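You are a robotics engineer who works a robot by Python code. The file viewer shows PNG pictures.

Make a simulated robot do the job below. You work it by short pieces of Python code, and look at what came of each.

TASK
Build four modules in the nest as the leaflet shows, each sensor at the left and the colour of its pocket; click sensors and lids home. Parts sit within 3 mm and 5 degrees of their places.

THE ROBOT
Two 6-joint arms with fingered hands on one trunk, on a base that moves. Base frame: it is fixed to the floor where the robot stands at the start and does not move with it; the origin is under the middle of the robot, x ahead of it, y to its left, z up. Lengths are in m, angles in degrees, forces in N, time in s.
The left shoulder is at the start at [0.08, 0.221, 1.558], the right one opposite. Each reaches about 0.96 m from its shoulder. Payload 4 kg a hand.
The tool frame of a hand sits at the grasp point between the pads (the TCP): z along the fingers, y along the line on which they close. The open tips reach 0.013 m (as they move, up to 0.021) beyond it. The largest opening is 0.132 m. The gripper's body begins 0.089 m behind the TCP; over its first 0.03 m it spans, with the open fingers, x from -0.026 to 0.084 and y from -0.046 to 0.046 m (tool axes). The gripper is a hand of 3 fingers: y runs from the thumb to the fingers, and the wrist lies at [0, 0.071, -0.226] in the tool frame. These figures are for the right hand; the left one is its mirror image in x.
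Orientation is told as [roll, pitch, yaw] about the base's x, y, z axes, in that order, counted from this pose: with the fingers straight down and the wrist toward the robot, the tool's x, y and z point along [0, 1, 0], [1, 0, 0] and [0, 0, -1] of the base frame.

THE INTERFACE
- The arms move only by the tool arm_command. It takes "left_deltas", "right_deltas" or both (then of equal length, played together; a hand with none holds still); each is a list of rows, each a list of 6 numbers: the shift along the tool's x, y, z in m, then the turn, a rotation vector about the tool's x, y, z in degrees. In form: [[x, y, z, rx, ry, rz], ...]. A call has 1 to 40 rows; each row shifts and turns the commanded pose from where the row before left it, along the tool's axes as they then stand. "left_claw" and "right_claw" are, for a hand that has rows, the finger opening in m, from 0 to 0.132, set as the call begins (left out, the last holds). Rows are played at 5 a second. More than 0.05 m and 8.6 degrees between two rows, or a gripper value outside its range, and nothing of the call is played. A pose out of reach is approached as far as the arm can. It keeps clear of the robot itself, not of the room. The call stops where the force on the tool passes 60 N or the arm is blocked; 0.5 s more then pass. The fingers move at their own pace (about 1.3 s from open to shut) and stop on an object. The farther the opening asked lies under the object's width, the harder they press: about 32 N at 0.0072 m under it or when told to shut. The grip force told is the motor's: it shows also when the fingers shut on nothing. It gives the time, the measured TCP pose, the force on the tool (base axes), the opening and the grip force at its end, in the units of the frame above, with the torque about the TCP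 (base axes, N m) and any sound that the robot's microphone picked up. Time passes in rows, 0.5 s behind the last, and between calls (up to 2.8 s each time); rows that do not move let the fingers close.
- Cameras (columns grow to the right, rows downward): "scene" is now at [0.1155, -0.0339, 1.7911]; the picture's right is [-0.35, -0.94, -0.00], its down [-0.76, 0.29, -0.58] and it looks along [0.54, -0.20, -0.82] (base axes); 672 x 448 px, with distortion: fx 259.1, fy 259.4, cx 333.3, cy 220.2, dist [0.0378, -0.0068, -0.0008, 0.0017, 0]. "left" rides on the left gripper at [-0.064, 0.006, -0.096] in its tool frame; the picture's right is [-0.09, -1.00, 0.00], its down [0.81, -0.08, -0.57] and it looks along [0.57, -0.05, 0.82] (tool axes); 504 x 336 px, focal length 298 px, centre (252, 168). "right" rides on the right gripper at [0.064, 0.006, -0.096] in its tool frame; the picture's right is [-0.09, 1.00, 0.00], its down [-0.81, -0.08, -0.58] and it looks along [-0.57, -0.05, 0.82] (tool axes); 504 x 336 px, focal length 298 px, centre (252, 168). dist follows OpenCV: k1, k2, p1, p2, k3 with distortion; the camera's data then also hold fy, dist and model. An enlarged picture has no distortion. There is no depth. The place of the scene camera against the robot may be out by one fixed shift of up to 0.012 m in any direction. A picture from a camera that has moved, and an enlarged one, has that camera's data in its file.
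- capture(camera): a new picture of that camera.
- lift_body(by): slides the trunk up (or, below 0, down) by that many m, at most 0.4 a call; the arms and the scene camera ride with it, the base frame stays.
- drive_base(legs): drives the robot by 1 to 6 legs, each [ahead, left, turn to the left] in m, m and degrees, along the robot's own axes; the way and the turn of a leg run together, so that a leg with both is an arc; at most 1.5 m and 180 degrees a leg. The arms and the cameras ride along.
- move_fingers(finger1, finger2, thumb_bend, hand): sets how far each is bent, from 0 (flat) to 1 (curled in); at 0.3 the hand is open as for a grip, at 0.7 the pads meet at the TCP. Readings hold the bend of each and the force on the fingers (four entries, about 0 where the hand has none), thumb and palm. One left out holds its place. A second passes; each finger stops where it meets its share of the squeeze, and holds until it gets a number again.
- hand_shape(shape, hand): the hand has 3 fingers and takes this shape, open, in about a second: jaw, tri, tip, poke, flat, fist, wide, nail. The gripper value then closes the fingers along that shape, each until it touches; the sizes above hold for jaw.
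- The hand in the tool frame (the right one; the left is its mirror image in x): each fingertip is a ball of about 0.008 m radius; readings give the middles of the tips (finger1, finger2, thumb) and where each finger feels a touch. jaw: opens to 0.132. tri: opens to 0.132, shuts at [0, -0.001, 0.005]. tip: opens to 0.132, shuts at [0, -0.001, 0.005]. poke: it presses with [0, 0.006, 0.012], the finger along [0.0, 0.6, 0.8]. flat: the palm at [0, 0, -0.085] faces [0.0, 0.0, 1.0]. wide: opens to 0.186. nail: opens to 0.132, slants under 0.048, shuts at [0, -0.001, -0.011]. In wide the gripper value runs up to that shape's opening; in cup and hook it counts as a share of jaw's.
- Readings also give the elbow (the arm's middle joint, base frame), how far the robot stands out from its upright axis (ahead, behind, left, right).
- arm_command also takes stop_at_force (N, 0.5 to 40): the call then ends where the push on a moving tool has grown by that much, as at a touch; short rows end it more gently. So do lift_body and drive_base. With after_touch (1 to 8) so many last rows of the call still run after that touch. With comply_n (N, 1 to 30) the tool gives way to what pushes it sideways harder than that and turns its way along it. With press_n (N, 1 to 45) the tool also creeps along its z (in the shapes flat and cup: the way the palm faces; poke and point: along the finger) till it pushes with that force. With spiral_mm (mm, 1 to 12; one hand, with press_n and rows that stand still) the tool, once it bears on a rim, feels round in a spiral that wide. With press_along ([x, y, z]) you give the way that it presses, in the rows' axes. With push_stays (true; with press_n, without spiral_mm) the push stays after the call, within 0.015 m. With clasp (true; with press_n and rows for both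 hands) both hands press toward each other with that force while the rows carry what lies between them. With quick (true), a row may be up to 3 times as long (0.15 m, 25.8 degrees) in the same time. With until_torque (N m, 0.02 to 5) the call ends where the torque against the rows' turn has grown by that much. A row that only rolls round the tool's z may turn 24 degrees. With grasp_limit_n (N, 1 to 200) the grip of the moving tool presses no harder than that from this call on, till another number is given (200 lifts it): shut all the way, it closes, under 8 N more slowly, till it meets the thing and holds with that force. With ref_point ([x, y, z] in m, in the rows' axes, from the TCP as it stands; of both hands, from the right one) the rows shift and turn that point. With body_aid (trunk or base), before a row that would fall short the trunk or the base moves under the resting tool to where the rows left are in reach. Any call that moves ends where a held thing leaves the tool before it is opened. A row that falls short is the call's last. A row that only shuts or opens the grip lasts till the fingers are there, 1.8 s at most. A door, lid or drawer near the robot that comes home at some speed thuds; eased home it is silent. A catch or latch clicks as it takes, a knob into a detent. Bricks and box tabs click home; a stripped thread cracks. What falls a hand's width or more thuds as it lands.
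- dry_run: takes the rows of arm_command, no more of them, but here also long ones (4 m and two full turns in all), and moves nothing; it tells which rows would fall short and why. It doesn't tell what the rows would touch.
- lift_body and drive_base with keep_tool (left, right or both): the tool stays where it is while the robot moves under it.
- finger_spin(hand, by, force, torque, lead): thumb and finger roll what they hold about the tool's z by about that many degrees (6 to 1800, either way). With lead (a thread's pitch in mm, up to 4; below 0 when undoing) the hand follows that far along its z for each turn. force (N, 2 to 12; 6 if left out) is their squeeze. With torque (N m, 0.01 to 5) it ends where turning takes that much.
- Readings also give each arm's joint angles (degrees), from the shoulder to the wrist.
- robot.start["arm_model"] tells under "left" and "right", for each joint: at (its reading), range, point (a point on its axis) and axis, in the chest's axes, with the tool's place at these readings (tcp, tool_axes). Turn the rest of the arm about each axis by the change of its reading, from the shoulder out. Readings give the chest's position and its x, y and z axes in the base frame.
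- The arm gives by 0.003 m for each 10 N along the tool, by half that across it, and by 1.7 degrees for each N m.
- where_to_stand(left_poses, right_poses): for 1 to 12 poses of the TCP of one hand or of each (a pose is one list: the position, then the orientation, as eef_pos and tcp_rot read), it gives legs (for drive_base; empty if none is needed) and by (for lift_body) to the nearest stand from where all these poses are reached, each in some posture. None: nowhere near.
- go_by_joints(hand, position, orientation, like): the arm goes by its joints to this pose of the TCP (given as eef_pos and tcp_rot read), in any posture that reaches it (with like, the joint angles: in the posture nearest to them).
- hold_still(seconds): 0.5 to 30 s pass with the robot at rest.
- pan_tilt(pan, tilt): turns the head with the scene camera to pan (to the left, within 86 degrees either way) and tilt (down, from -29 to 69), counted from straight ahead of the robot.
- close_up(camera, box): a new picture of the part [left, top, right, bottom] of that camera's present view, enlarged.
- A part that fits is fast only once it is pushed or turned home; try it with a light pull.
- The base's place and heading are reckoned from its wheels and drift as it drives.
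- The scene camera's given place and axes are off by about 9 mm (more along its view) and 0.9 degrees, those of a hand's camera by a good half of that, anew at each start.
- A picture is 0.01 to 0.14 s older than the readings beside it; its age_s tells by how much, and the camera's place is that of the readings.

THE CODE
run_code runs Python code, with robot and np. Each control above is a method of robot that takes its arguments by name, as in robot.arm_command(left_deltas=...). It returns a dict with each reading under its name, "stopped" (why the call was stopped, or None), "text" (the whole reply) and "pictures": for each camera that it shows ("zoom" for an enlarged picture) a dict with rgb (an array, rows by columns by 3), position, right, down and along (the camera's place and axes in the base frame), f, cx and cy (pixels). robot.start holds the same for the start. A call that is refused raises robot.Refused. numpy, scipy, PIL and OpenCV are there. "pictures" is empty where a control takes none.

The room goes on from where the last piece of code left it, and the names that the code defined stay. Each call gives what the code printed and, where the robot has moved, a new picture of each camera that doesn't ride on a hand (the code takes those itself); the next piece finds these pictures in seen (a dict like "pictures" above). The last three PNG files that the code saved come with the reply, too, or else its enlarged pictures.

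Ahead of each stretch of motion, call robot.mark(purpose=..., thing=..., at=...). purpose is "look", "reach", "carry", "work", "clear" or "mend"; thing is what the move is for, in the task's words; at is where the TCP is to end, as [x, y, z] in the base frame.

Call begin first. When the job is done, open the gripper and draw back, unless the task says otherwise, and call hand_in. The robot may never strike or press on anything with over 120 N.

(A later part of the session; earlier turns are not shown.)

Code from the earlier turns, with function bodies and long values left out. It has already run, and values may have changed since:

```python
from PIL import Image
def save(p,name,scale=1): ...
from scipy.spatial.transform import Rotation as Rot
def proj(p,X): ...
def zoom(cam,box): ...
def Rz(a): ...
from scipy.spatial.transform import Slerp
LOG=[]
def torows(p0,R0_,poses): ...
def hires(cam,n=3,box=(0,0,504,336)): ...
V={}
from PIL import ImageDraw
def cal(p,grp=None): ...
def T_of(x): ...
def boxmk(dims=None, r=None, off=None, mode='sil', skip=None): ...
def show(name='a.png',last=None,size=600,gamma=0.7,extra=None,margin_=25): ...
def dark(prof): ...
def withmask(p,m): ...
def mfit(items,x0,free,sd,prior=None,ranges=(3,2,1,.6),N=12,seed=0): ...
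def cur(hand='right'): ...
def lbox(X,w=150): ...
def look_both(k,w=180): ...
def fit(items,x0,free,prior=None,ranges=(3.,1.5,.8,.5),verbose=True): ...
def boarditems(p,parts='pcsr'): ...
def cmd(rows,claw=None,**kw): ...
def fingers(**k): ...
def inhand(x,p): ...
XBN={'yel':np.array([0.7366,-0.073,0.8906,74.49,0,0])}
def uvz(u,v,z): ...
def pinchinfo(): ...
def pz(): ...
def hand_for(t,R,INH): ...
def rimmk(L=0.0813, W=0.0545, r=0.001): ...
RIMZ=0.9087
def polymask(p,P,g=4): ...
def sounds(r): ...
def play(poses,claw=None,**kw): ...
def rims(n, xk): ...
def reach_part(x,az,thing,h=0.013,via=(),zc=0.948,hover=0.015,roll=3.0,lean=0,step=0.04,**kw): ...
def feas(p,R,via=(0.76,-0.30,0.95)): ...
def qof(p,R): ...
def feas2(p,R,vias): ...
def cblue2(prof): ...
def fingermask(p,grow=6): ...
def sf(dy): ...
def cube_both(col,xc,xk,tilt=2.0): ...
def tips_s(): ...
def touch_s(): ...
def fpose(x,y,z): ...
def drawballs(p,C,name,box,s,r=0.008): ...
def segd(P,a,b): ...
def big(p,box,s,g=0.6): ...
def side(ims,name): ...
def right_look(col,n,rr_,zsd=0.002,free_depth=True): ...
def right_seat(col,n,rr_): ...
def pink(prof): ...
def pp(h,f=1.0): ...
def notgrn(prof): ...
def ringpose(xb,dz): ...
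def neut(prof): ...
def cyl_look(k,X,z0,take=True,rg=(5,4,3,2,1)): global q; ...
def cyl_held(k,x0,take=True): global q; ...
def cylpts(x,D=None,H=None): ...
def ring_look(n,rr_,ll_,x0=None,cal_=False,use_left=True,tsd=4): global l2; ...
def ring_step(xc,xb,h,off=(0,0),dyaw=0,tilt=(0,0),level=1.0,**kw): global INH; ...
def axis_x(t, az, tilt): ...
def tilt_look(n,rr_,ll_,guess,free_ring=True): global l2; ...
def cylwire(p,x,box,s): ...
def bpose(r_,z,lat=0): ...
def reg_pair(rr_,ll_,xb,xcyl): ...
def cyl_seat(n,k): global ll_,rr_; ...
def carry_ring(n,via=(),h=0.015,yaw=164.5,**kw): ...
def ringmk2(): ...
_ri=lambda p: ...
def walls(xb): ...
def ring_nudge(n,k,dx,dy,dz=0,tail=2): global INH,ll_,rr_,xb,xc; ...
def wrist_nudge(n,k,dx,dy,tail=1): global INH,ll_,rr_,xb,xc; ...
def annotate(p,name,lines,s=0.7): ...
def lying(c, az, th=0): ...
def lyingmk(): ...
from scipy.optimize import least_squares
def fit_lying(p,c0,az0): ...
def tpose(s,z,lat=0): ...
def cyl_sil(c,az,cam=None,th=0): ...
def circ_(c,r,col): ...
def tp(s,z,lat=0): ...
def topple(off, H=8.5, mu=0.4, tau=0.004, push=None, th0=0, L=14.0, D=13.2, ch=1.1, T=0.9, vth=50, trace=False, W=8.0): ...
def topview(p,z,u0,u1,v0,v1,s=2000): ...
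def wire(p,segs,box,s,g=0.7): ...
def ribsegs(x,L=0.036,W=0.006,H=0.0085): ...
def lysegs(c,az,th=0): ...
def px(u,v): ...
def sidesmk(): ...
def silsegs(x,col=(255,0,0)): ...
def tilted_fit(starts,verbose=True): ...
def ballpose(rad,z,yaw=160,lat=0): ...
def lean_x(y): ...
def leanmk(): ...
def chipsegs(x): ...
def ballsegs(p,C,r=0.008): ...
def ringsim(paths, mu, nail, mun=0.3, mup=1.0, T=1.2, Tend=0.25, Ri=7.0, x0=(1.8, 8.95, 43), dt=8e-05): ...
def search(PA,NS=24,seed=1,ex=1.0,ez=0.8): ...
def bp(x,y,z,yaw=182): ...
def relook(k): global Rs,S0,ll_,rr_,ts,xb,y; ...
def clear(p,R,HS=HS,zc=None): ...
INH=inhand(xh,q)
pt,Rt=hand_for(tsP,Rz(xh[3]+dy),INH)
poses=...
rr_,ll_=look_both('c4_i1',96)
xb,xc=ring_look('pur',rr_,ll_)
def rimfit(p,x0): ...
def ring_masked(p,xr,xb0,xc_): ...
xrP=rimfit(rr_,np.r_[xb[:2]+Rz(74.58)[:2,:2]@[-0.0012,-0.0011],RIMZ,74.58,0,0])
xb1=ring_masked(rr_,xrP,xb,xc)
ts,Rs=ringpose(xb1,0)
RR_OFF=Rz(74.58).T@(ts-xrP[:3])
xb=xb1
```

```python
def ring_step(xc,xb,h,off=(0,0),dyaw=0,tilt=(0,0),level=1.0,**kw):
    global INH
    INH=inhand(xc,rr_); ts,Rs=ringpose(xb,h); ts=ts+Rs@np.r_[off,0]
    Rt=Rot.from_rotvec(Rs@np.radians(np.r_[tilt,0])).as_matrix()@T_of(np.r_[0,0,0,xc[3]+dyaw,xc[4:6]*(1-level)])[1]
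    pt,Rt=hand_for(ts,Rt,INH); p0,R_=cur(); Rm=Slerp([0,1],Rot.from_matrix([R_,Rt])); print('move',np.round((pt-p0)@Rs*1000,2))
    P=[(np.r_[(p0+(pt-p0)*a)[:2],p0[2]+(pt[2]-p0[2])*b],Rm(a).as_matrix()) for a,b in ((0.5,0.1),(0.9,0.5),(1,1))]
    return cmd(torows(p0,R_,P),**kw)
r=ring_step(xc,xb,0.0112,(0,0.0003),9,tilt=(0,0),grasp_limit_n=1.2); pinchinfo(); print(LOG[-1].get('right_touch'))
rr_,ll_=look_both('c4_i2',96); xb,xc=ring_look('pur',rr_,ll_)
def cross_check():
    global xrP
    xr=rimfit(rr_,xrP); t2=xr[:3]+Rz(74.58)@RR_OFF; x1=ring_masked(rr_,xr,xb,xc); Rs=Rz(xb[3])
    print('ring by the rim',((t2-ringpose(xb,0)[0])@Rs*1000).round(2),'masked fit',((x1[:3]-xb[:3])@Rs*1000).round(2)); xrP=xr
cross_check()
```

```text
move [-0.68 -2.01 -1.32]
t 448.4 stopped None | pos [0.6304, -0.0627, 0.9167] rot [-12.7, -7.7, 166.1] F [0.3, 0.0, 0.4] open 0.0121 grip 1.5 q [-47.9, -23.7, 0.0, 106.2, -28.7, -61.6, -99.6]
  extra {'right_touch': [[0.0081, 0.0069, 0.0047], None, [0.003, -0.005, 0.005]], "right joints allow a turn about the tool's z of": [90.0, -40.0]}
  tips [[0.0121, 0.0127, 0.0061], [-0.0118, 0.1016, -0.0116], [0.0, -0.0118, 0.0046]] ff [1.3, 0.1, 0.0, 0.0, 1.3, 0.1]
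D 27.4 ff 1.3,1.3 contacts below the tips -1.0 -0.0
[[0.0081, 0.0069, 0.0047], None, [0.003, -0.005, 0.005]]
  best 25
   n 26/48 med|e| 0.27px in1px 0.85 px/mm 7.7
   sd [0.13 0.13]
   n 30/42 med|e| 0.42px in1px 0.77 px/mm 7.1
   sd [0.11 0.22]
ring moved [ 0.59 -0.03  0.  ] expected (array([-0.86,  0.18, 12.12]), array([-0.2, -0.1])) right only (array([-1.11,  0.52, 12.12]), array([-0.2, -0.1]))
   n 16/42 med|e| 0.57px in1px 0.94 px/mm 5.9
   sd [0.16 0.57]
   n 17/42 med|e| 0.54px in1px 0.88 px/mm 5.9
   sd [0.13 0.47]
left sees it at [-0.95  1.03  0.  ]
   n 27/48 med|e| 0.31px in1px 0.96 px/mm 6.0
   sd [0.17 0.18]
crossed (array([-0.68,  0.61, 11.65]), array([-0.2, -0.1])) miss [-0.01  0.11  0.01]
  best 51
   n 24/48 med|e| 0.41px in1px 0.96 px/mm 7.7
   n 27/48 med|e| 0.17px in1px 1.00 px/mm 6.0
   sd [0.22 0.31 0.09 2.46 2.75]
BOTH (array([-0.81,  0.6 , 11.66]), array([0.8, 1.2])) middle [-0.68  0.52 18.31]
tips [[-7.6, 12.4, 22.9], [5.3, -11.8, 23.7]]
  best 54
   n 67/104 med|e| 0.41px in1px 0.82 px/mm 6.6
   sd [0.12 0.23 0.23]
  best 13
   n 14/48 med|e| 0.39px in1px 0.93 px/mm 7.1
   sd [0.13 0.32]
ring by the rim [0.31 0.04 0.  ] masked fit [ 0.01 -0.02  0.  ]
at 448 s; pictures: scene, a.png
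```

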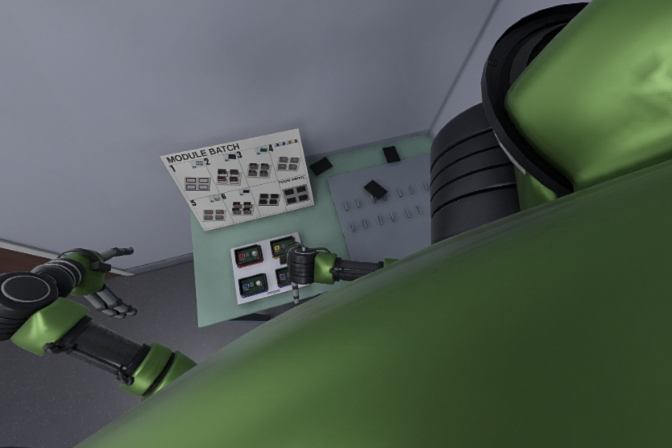

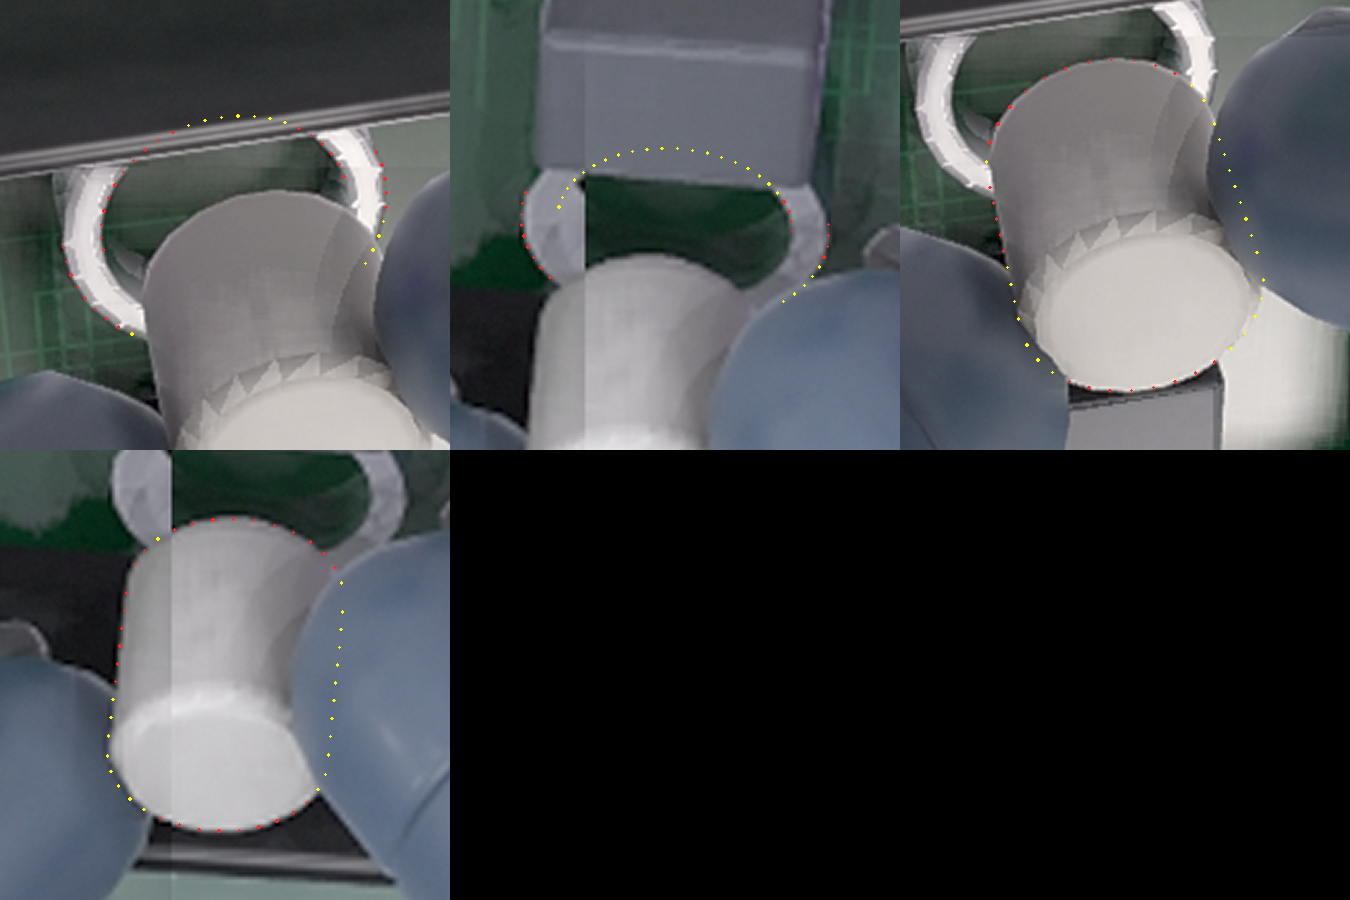

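```python
ring_nudge('pur','c4_i3',0.5,0.0,-1.2); cross_check(); print(LOG[-1].get('right_touch'))
```

```text
t 449.3 stopped None | pos [0.6309, -0.0621, 0.9153] rot [-12.7, -7.7, 166.1] F [0.1, 0.1, -0.3] open 0.0121 grip 1.3 q [-47.9, -23.5, 0.0, 105.8, -28.8, -61.4, -99.4]
  extra {'left_mean force': [0.25, -0.34, 0.48], 'right_mean force': [-0.28, -0.09, -0.26], 'right_touch': [[0.0078, 0.0068, 0.005], None, [0.0027, -0.0049, 0.0052]], "right joints allow a turn about the tool's z of": [90.0, -40.0]}
  tips [[0.0121, 0.0127, 0.0061], [-0.0118, 0.1016, -0.0116], [0.0, -0.0118, 0.0046]] ff [1.2, 0.1, 0.0, 0.1, 1.4, 0.1]
D 27.4 ff 1.2,1.4 contacts below the tips -0.7 0.2
  best 25
   n 24/48 med|e| 0.29px in1px 1.00 px/mm 7.7
   sd [0.13 0.13]
   n 28/42 med|e| 0.86px in1px 0.61 px/mm 7.4
   sd [0.14 0.23]
ring moved [-1.57  1.31  0.  ] expected (array([1.17, 0.49, 8.52]), array([0.7, 1.1])) right only (array([1.15, 0.54, 8.52]), array([0.7, 1.1]))
   n 7/42 med|e| 0.39px in1px 1.00 px/mm 5.9
   sd [0.24 1.32]
   n 12/42 med|e| 0.40px in1px 1.00 px/mm 5.9
   sd [0.16 0.61]
left sees it at [ 0.44 -0.32  0.  ]
   n 26/48 med|e| 0.31px in1px 0.92 px/mm 6.0
   sd [0.17 0.18]
crossed (array([0.12, 0.31, 9.65]), array([0.7, 1.1])) miss [ 0.   -0.07 -0.01]
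  best 47
   n 26/48 med|e| 0.31px in1px 0.96 px/mm 7.8
   n 25/48 med|e| 0.28px in1px 0.96 px/mm 6.0
   sd [0.2  0.3  0.09 2.08 2.74]
BOTH (array([0.23, 0.37, 9.66]), array([0.6, 0.3])) middle [ 0.26  0.3  16.31]
tips [[-5.6, 12.3, 19.8], [7.3, -11.9, 20.6]]
  best 43
   n 69/104 med|e| 0.47px in1px 0.75 px/mm 6.9
   sd [0.11 0.2  0.26]
  best 13
   n 12/48 med|e| 0.74px in1px 0.83 px/mm 7.3
   sd [0.16 0.31]
ring by the rim [-1.05 -0.53  0.  ] masked fit [0.03 0.04 0.  ]
[[0.0078, 0.0068, 0.005], None, [0.0027, -0.0049, 0.0052]]
at 449 s; pictures: scene, a.png
```

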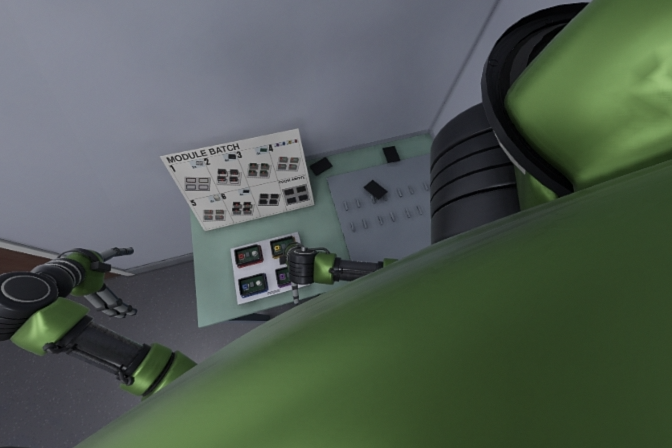

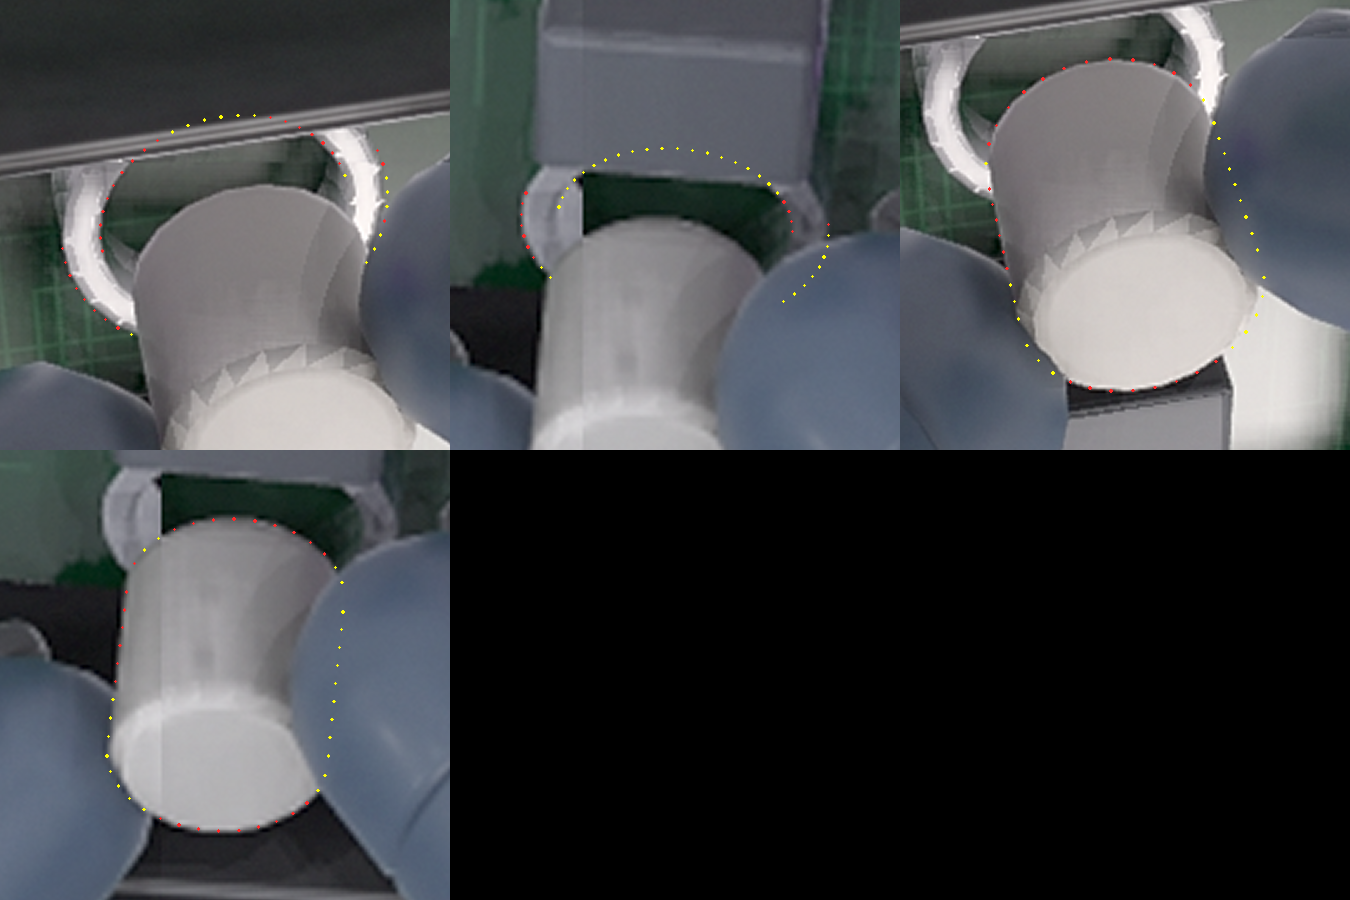

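```python
robot.mark(purpose='clear',thing='white cylinder',at=[float(a) for a in cur()[0]])
r=fingers(finger1=0.671,thumb_bend=0.672); print(sounds(r),LOG[-1].get('right_touch'))
INH=inhand(xc,rr_); XBN['pur'][:2]=xb[:2]
rr_,ll_=look_both('c4_r',96)
ts,Rs=ringpose(xb,0); u,v=proj(rr_,ts+[0,0,.008])[0].astype(int); u2,v2=proj(ll_,ts+[0,0,.008])[0].astype(int)
side([big(rr_,np.array([u-110,v-110,u+110,v+110]),3,0.8),big(ll_,np.array([u2-110,v2-110,u2+110,v2+110]),3,0.8)],'b.png')
```

```text
t 450.1 stopped None | pos [0.6308, -0.0625, 0.9155] rot [-12.6, -7.8, 166.6] F [-0.2, -0.1, -0.1] open 0.0147 grip 0.1 q [-47.7, -23.5, 0.0, 105.9, -28.5, -61.1, -100.1]
  extra {'left_mean force': [0.15, 0.04, 0.07], 'right_mean force': [0.11, 0.05, -0.24], 'right_touch': [None, None, [0.0017, -0.0193, 0.0042]]}
  tips [[0.0121, 0.0127, 0.0061], [-0.0118, 0.1016, -0.0116], [0.0003, -0.0145, 0.0052]] bend [0.67, 0.03, 0.68] ff [0.0, 0.1, 0.1, 0.1, 0.3, 0.0]
[] [None, None, [0.0017, -0.0193, 0.0042]]
at 450 s; pictures: scene, b.png
```

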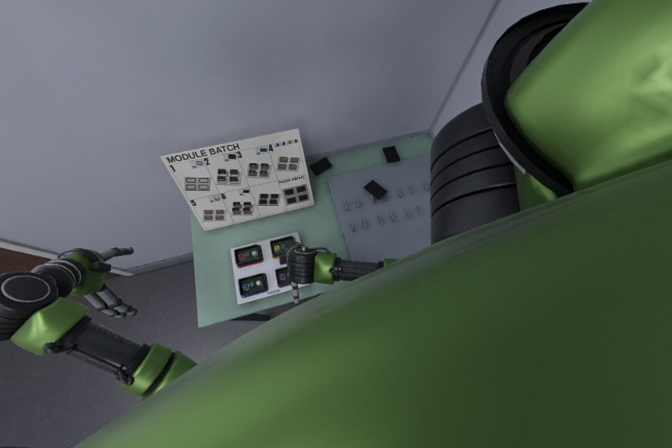

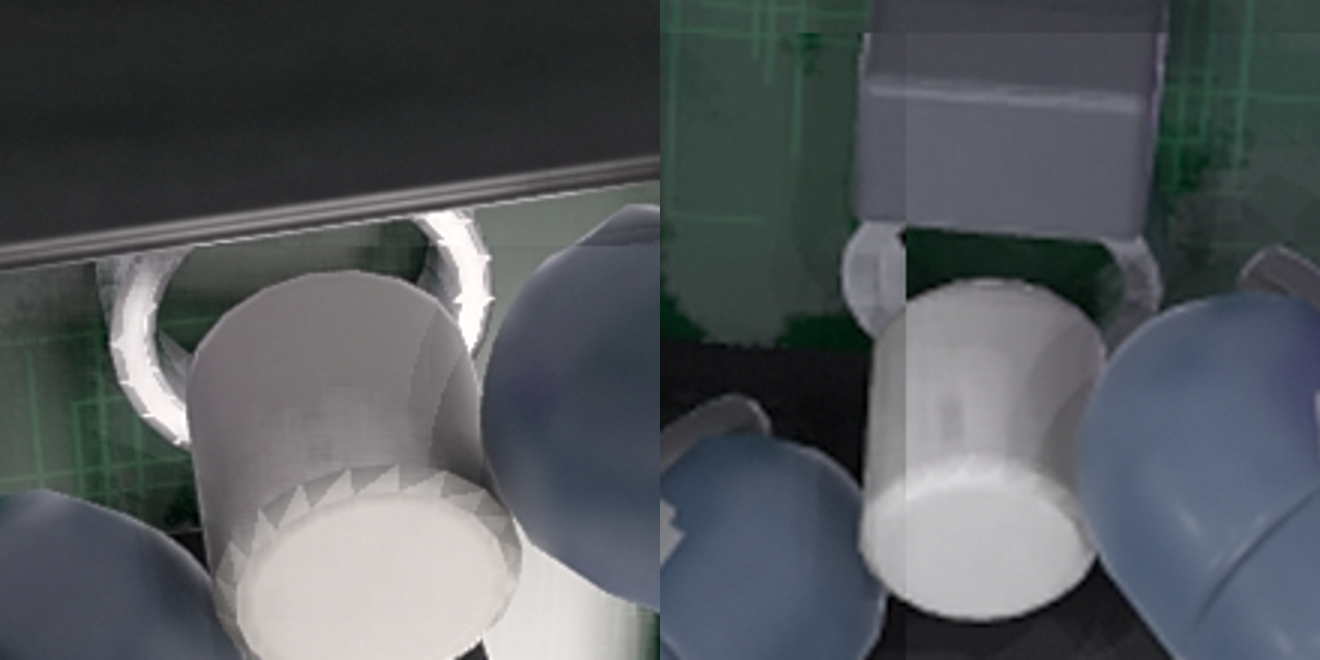

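```python
rr_,ll_=look_both('c4_i4',96); xb,xc=ring_look('pur',rr_,ll_); cross_check()
```

```text
best 25
   n 34/48 med|e| 0.60px in1px 0.68 px/mm 7.8
   sd [0.11 0.14]
   n 30/42 med|e| 0.65px in1px 0.73 px/mm 7.2
   sd [0.12 0.24]
ring moved [ 1.56 -0.81  0.  ] expected (array([-1.05,  0.21, 11.22]), array([0.6, 0.2])) right only (array([-1.28, -0.2 , 11.22]), array([0.6, 0.2]))
   n 15/42 med|e| 0.40px in1px 0.87 px/mm 5.9
   sd [0.16 0.57]
   n 15/42 med|e| 0.38px in1px 0.93 px/mm 5.9
   sd [0.13 0.48]
left sees it at [-1.05  0.51  0.  ]
   n 30/48 med|e| 0.47px in1px 0.83 px/mm 6.0
   sd [0.17 0.18]
crossed (array([0.05, 0.1 , 9.76]), array([0.6, 0.2])) miss [-0.01  0.2   0.03]
  best 58
   n 32/48 med|e| 0.45px in1px 0.88 px/mm 7.6
   n 31/48 med|e| 0.31px in1px 0.97 px/mm 6.0
   sd [0.18 0.31 0.09 1.68 2.69]
BOTH (array([-0.16,  0.05,  9.74]), array([1.7, 2. ])) middle [ 0.07 -0.14 16.39]
tips [[-7.0, 12.0, 21.4], [6.1, -14.6, 21.1]]
  best 55
   n 69/104 med|e| 0.51px in1px 0.80 px/mm 6.7
   sd [0.12 0.24 0.22]
  best 9
   n 13/48 med|e| 0.65px in1px 0.69 px/mm 7.2
   sd [0.14 0.42]
ring by the rim [0.45 0.04 0.  ] masked fit [-0.08 -0.02  0.  ]
at 450 s; pictures: a.png
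```

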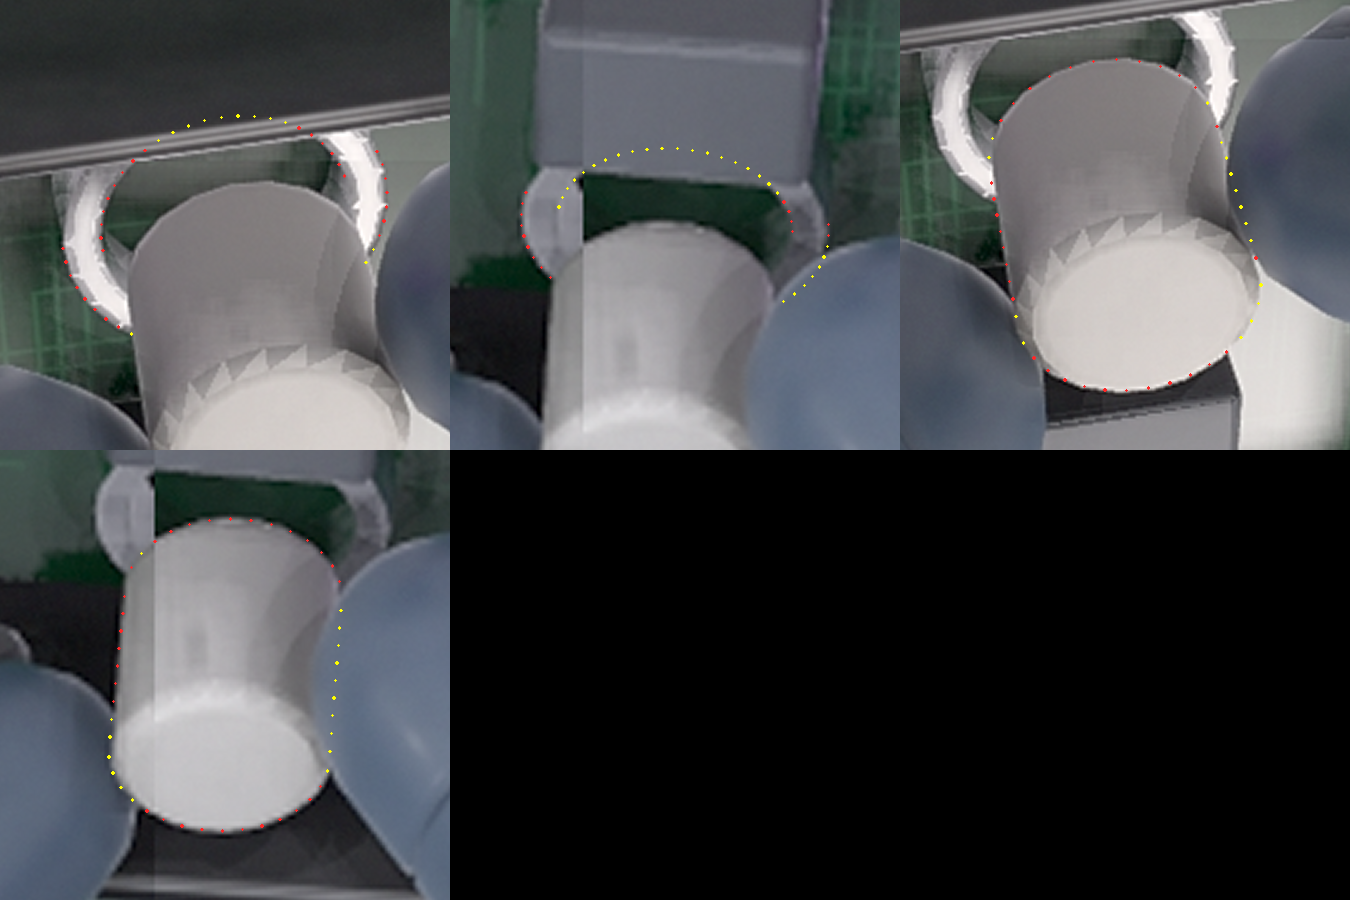

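```python
r=fingers(finger1=0.660,thumb_bend=0.671); print(sounds(r),LOG[-1].get('right_touch'))
XBN['pur'][:2]=xb[:2]
rr_,ll_=look_both('c4_r2',96)
ts,Rs=ringpose(xb,0); u,v=proj(rr_,ts+[0,0,.008])[0].astype(int); u2,v2=proj(ll_,ts+[0,0,.008])[0].astype(int)
side([big(rr_,np.array([u-110,v-110,u+110,v+110]),3,0.8),big(ll_,np.array([u2-110,v2-110,u2+110,v2+110]),3,0.8)],'b.png')
```

```text
t 451.0 stopped None | pos [0.6308, -0.0626, 0.9155] rot [-12.6, -7.8, 166.6] F [-0.3, -0.4, 0.5] open 0.0168 grip 0.6 q [-47.7, -23.5, 0.0, 105.9, -28.5, -61.1, -100.1]
  extra {'left_mean force': [0.05, 0.01, -0.09], 'right_mean force': [-0.3, -0.06, 0.19], 'right_touch': [None, None, [0.0015, -0.0265, 0.0041]]}
  tips [[0.012, 0.0143, 0.006], [-0.0118, 0.1016, -0.0116], [-0.0009, -0.0149, 0.0051]] bend [0.66, 0.03, 0.67] ff [0.2, 0.0, 0.0, 0.1, 0.6, 0.0]
[] [None, None, [0.0015, -0.0265, 0.0041]]
at 451 s; pictures: scene, b.png
```

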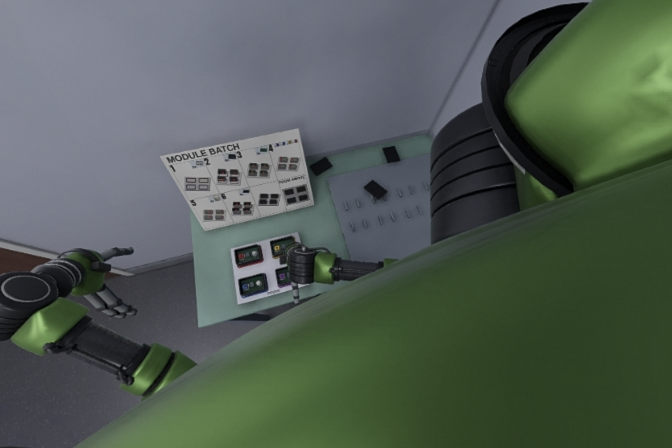

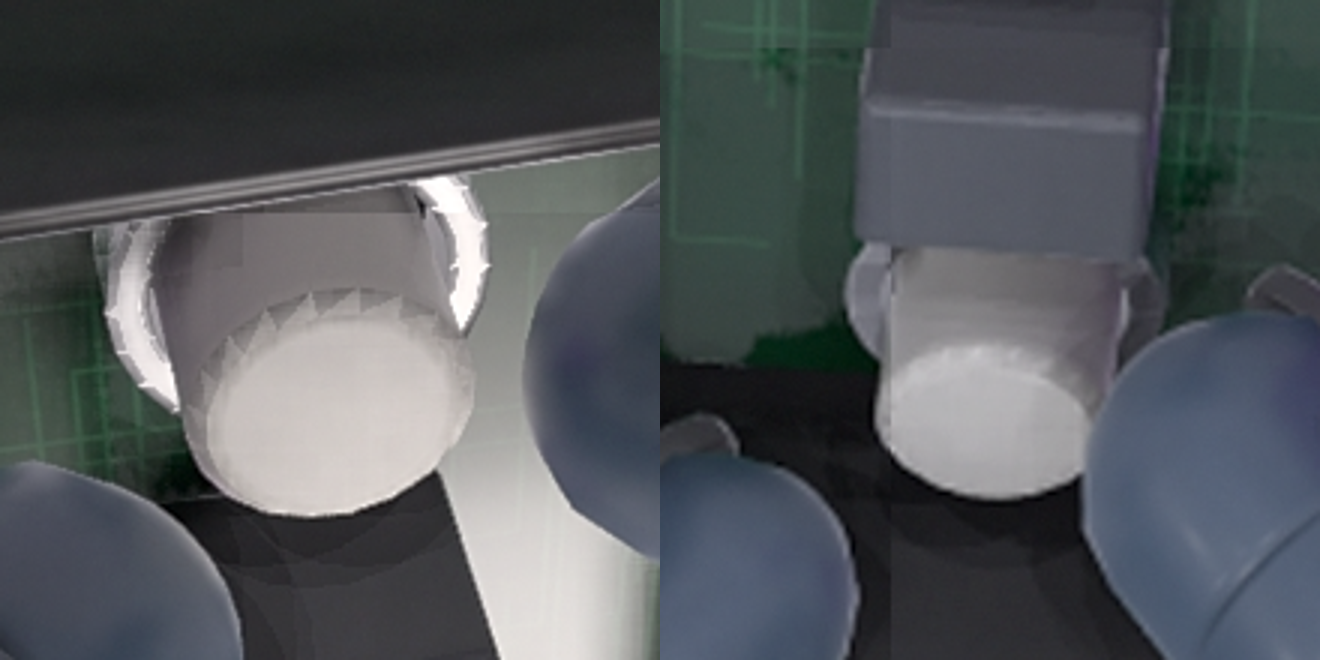

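```python
z1=zoom('scene',[215,160,325,233]); save(z1,'a.png',1.6)
z2=zoom('scene',[225,225,345,305]); save(z2,'b.png',1.6)
L2=hires('left',3,lbox(uvz(0.68,0.17,0.89),210)); V['l_before_lids']=L2; big(cal(L2),(0,0,1512,1008),0.9,0.6).save('c.png')
```

```text
tile mismatch 1 0 252.0 100.7 2145.4
tile mismatch 2 0 -251.6 100.7 2145.4
tile mismatch 0 1 756.0 -235.2 2146.9
tile mismatch 1 1 252.0 -235.2 2146.9
tile mismatch 2 1 -252.0 -235.2 2146.9
tile mismatch 0 2 755.6 -570.6 2145.4
tile mismatch 1 2 252.0 -570.6 2145.4
tile mismatch 2 2 -251.6 -570.6 2145.4
at 451 s; pictures: a.png, b.png, c.png
```

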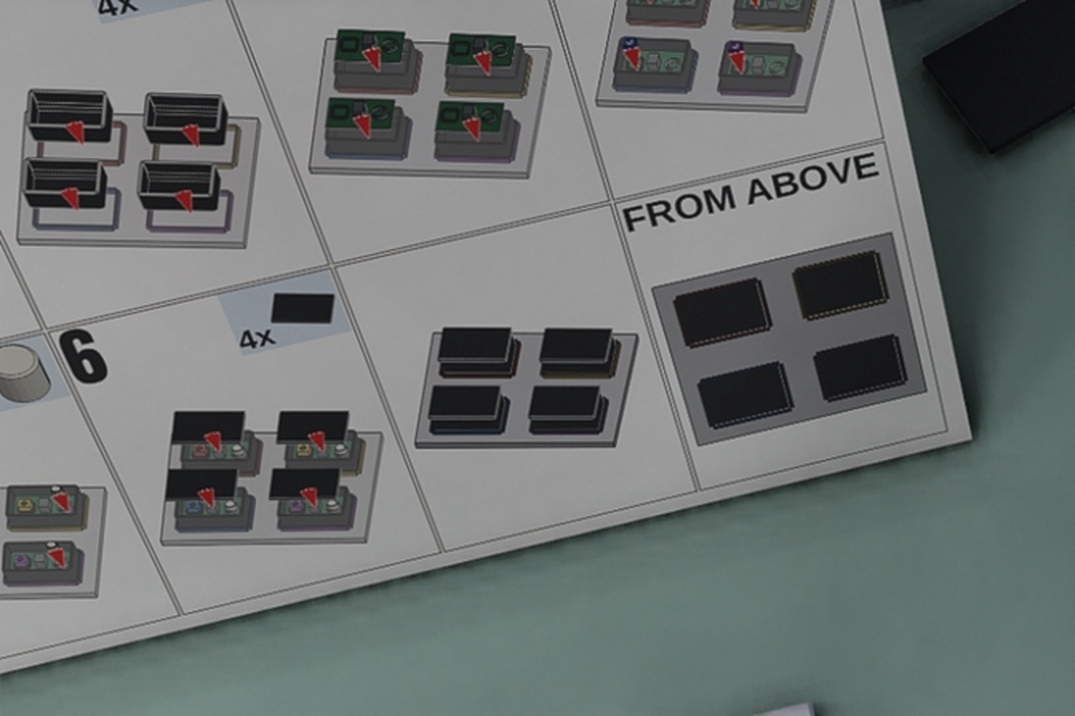

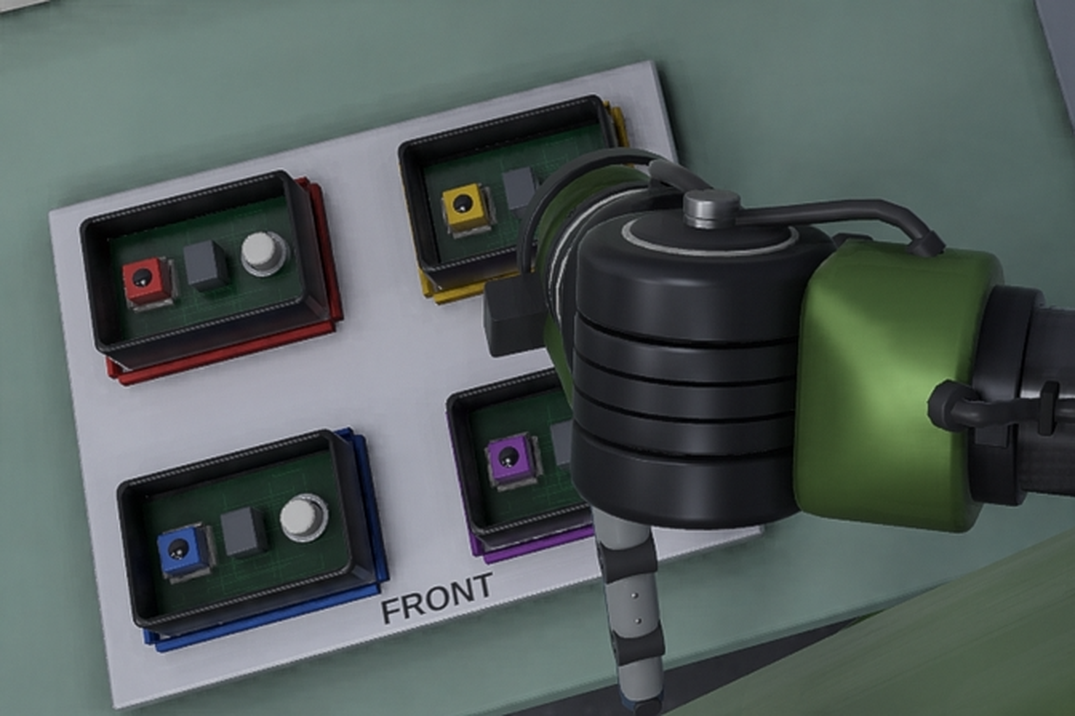

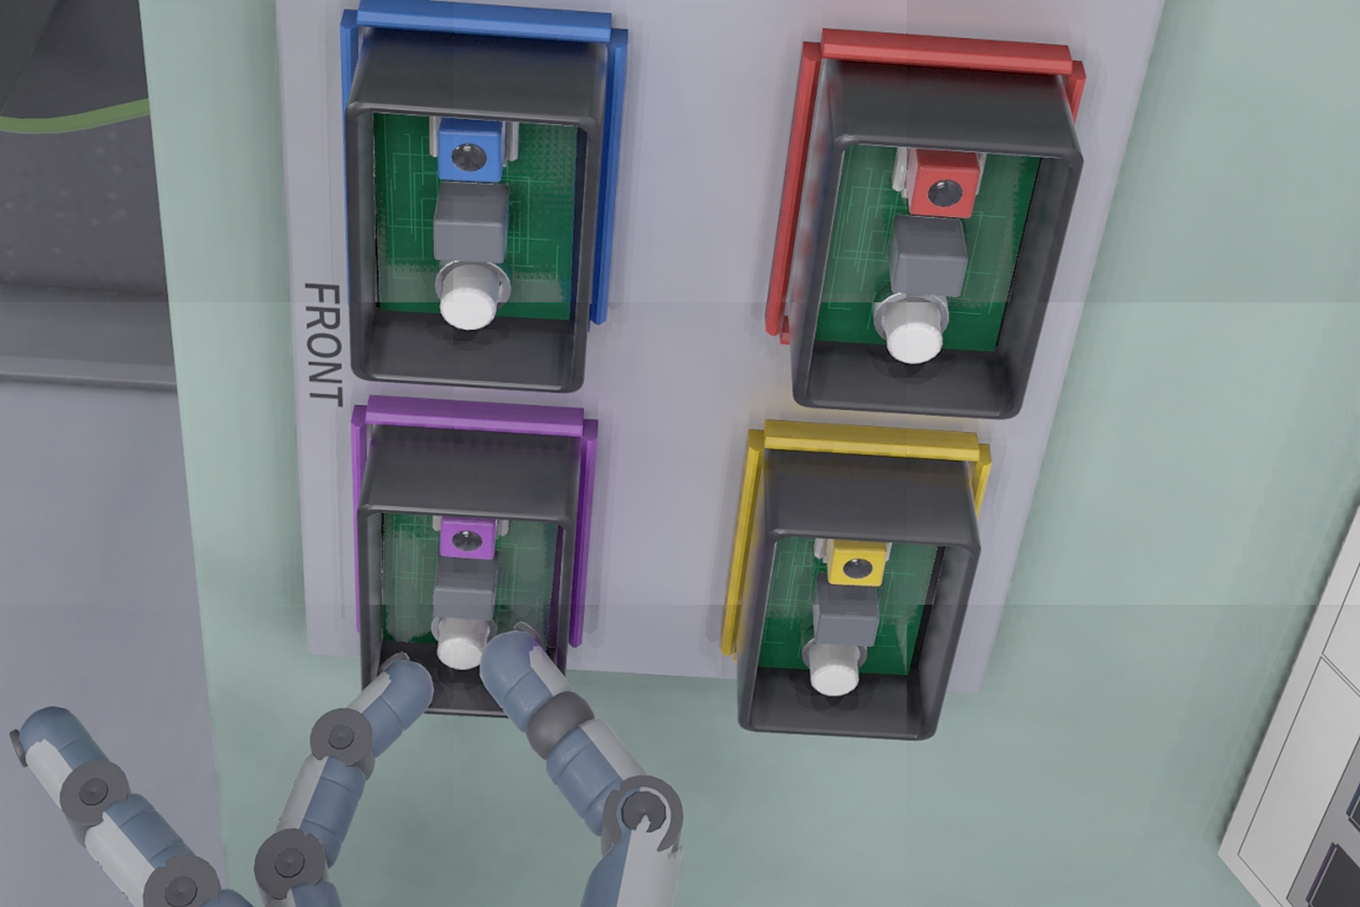

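```python
def cropat(k,P,w=0.075,size=520,g=0.45):
    p=cal(V[k]); u,v=proj(p,np.asarray(P))[0]; r=w*p['f']/((np.asarray(P)-p['position'])@p['along'])
    a=((np.asarray(p['rgb'])/255.)**g*255).astype(np.uint8); s=size/(2*r)
    im=Image.fromarray(a).transform((size,size),Image.AFFINE,(1/s,0,u-r,0,1/s,v-r),Image.BICUBIC); ImageDraw.Draw(im).text((4,4),k,fill=(255,255,0)); return im
LP={'L1':uvz(1.035,-0.105,0.869),'L2':uvz(0.865,-0.268,0.883),'L3':uvz(1.012,-0.39,0.873),'L4':uvz(0.625,-0.51,0.876)}
for n,P in LP.items():
    out=[]
    for k,p in V.items():
        if isinstance(p,dict) and p.get('cam')=='right' and p.get('stand')==1:
            d=(P-p['position'])@p['along']
            if d>0.05:
                u,v=proj(p,P)[0]; H,W=p['rgb'].shape[:2]
                if 0<u<W and 0<v<H: out.append((round(float(np.linalg.norm(P-p['position'])),3),k,int(u),int(v)))
    print(n,sorted(out)[:16])
```

```text
L1 [(0.251, 'r7', 764, 609), (0.313, 'r6', 1042, 725), (0.353, 'rc3_lost', 1087, 909), (0.365, 'r1', 214, 699), (0.533, 'r17', 71, 593), (0.551, 'r16', 24, 566), (0.554, 'r15', 53, 800)]
L2 [(0.142, 'rc3_m3', 1089, 453), (0.143, 'rc3_m4', 1235, 446), (0.148, 'rc3_m1', 1049, 412), (0.151, 'rc3_m2', 1209, 429), (0.165, 'rc3_m5', 1309, 386), (0.167, 'rc3_e1', 1456, 34), (0.181, 'rc3_lost', 1079, 259), (0.214, 'r29', 766, 848), (0.215, 'r28', 762, 836), (0.232, 'r26', 733, 706), (0.232, 'r27', 244, 235), (0.266, 'r0', 1192, 368), (0.321, 'r83', 260, 992)]
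L3 [(0.159, 'r10', 1328, 374), (0.166, 'rc3_d', 948, 697), (0.167, 'rc3_d2', 956, 697), (0.167, 'rc3_held', 956, 698), (0.178, 'rc3_h', 946, 632), (0.185, 'rc3_e3', 500, 814), (0.185, 'rc3_e4', 500, 811), (0.185, 'rc3_e5', 501, 812), (0.186, 'rc3_e2', 505, 812), (0.189, 'r13', 1363, 11), (0.201, 'rc3_m4', 121, 727), (0.201, 'rc3_m5', 264, 658), (0.206, 'rc3_e1', 541, 686), (0.207, 'rc3_m2', 154, 699), (0.217, 'rc3_m3', 50, 719), (0.224, 'rc3_m1', 58, 677)]
L4 [(0.202, 'r37', 143, 478), (0.232, 'rg', 1110, 921), (0.232, 'rt', 1110, 920), (0.242, 'r40', 1080, 827)]
at 451 s; pictures: none, as the robot has not moved
```

```python
side([cropat(k,LP['L2'],0.06) for k in ('rc3_m1','r29','r27')],'a.png')
side([cropat(k,LP['L3'],0.06) for k in ('r10','rc3_h','r13')],'b.png')
side([cropat('r7',LP['L1'],0.06),cropat('r6',LP['L1'],0.06),cropat('r37',LP['L4'],0.06)],'c.png')
```

```text
at 451 s; pictures: a.png, b.png, c.png
```

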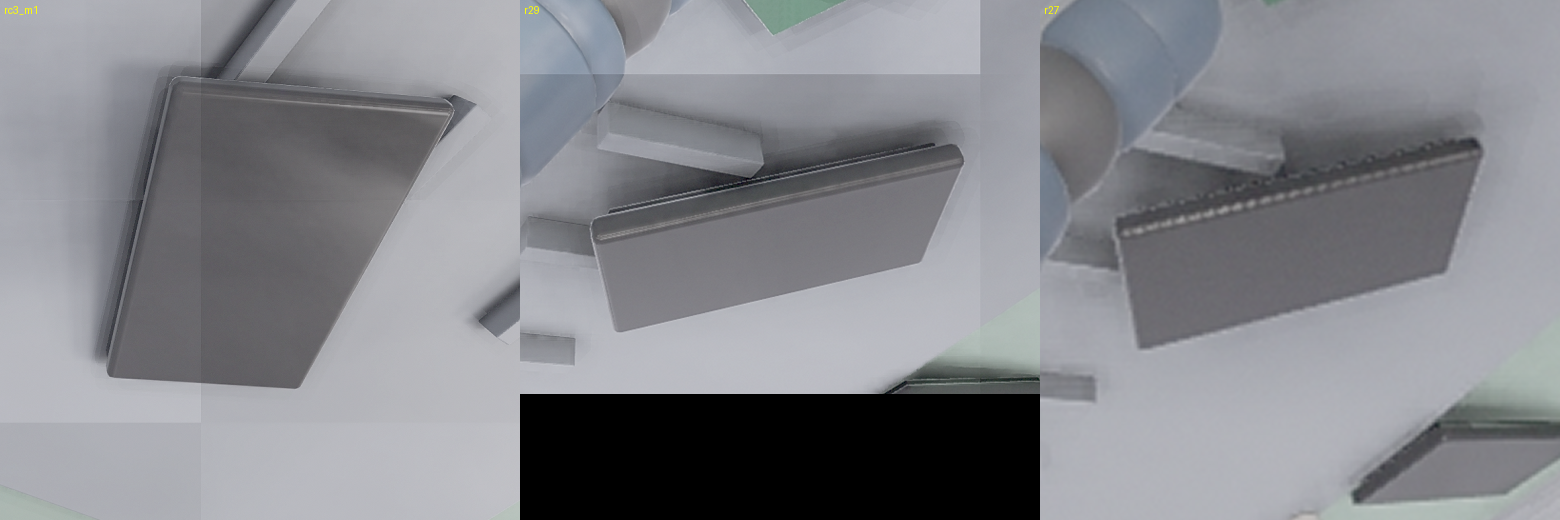

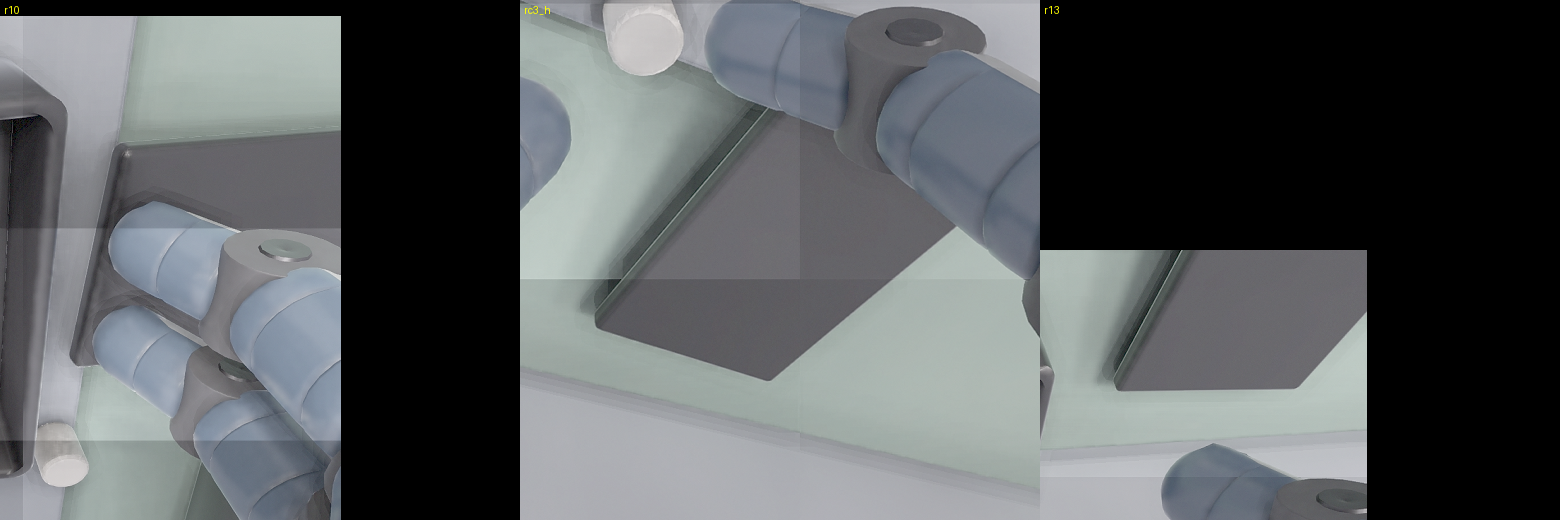

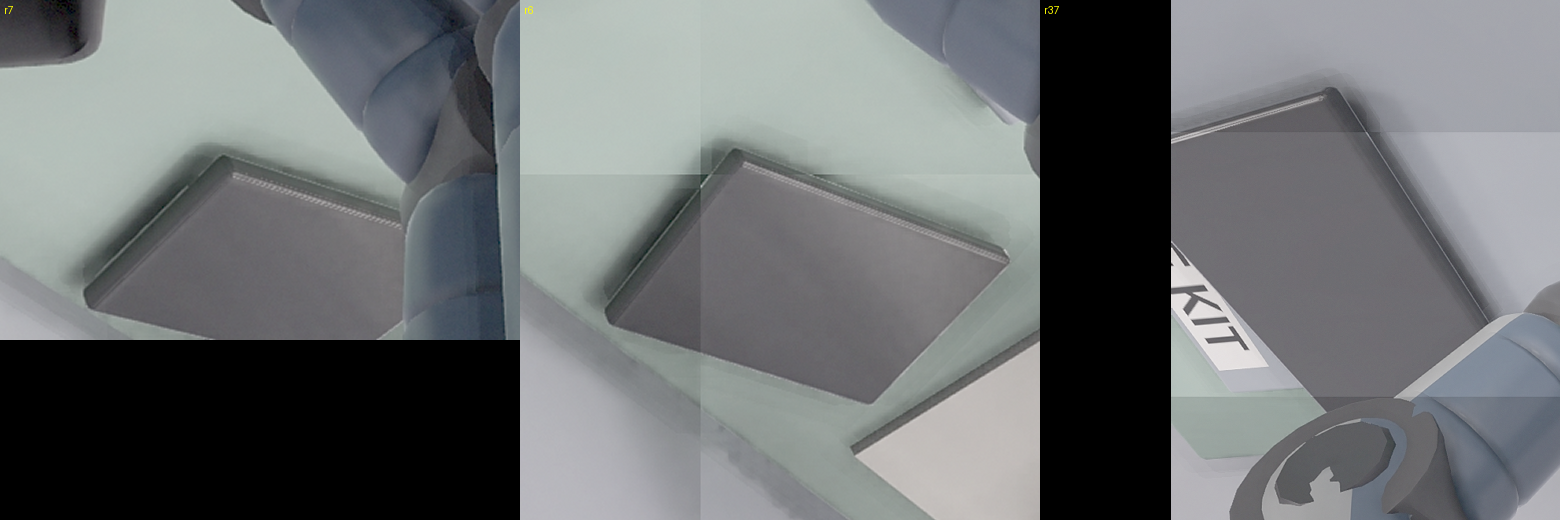

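```python
def uncrop(k,P,uv,w=0.06,size=520):
    p=cal(V[k]); u,v=proj(p,np.asarray(P))[0]; r=w*p['f']/((np.asarray(P)-p['position'])@p['along']); return np.array(uv)*2*r/size+[u-r,v-r]
LD=[0.0813,0.0545,0.005]
def lidcorn(x,z=None,L=None,W=None):
    t,R=T_of(x); return np.c_[np.array([[1,1],[1,-1],[-1,-1],[-1,1]])*[(L or LD[0])/2,(W or LD[1])/2],np.full(4,LD[2] if z is None else z)]@R.T+t
def lid_pnp(p,uv,x0,sdz=0.004):
    def f(x):
        C=proj(p,lidcorn(x,L=LD[0]-0.001,W=LD[1]-0.001)); d=np.linalg.norm(C[None]-np.asarray(uv)[:,None],axis=2); return np.r_[(C[d.argmin(1)]-uv).ravel(),(x[2]-x0[2])/sdz,(x[4:6]-x0[4:6])/10]
    s=least_squares(f,x0,x_scale=[1e-3]*3+[1]*3); return s.x
p=cal(V['rc3_m1']); uv=uncrop('rc3_m1',LP['L2'],[(176,88),(452,110),(300,388),(112,376)])
x2=lid_pnp(p,uv,np.r_[uvz(0.867,-0.268,0.877),11,0,6]); print(x2)
xx=fit([(p,boxmk(),'dark')],np.r_[x2,LD,0.0012],[0,1,2,3,4,5,8],ranges=(1.5,1,.6,.4)); print(xx); show('a.png',size=800,gamma=0.45)
p=cal(V['r29']); xx2=mfit([(p,boxmk(),'dark')],xx,[0,1,2,3,4,5,8],{0:.001,1:.001,2:.001},ranges=(3,2,1,.6),N=6); print(xx2); show('b.png',size=900,gamma=0.45)
```

```text
[ 0.7651 -0.4883  0.8764 12.974   4.3505  6.3835]
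   n 138/138 med|e| 0.14px in1px 1.00 px/mm 6.4
   sd [0.13 0.29 0.83 0.12 0.3  0.2  0.6 ]
[ 0.7651 -0.4889  0.8793 12.5003  3.6144  6.6417  0.0813  0.0545  0.0033  0.0012]
  best 137
   n 137/138 med|e| 0.10px in1px 1.00 px/mm 4.5
   sd [0.16 0.88 0.69 0.31 0.57 0.21 0.6 ]
[ 0.7632 -0.4893  0.8806 12.513   3.4214  6.785   0.0813  0.0545  0.0004  0.0012]
at 451 s; pictures: a.png, b.png
```

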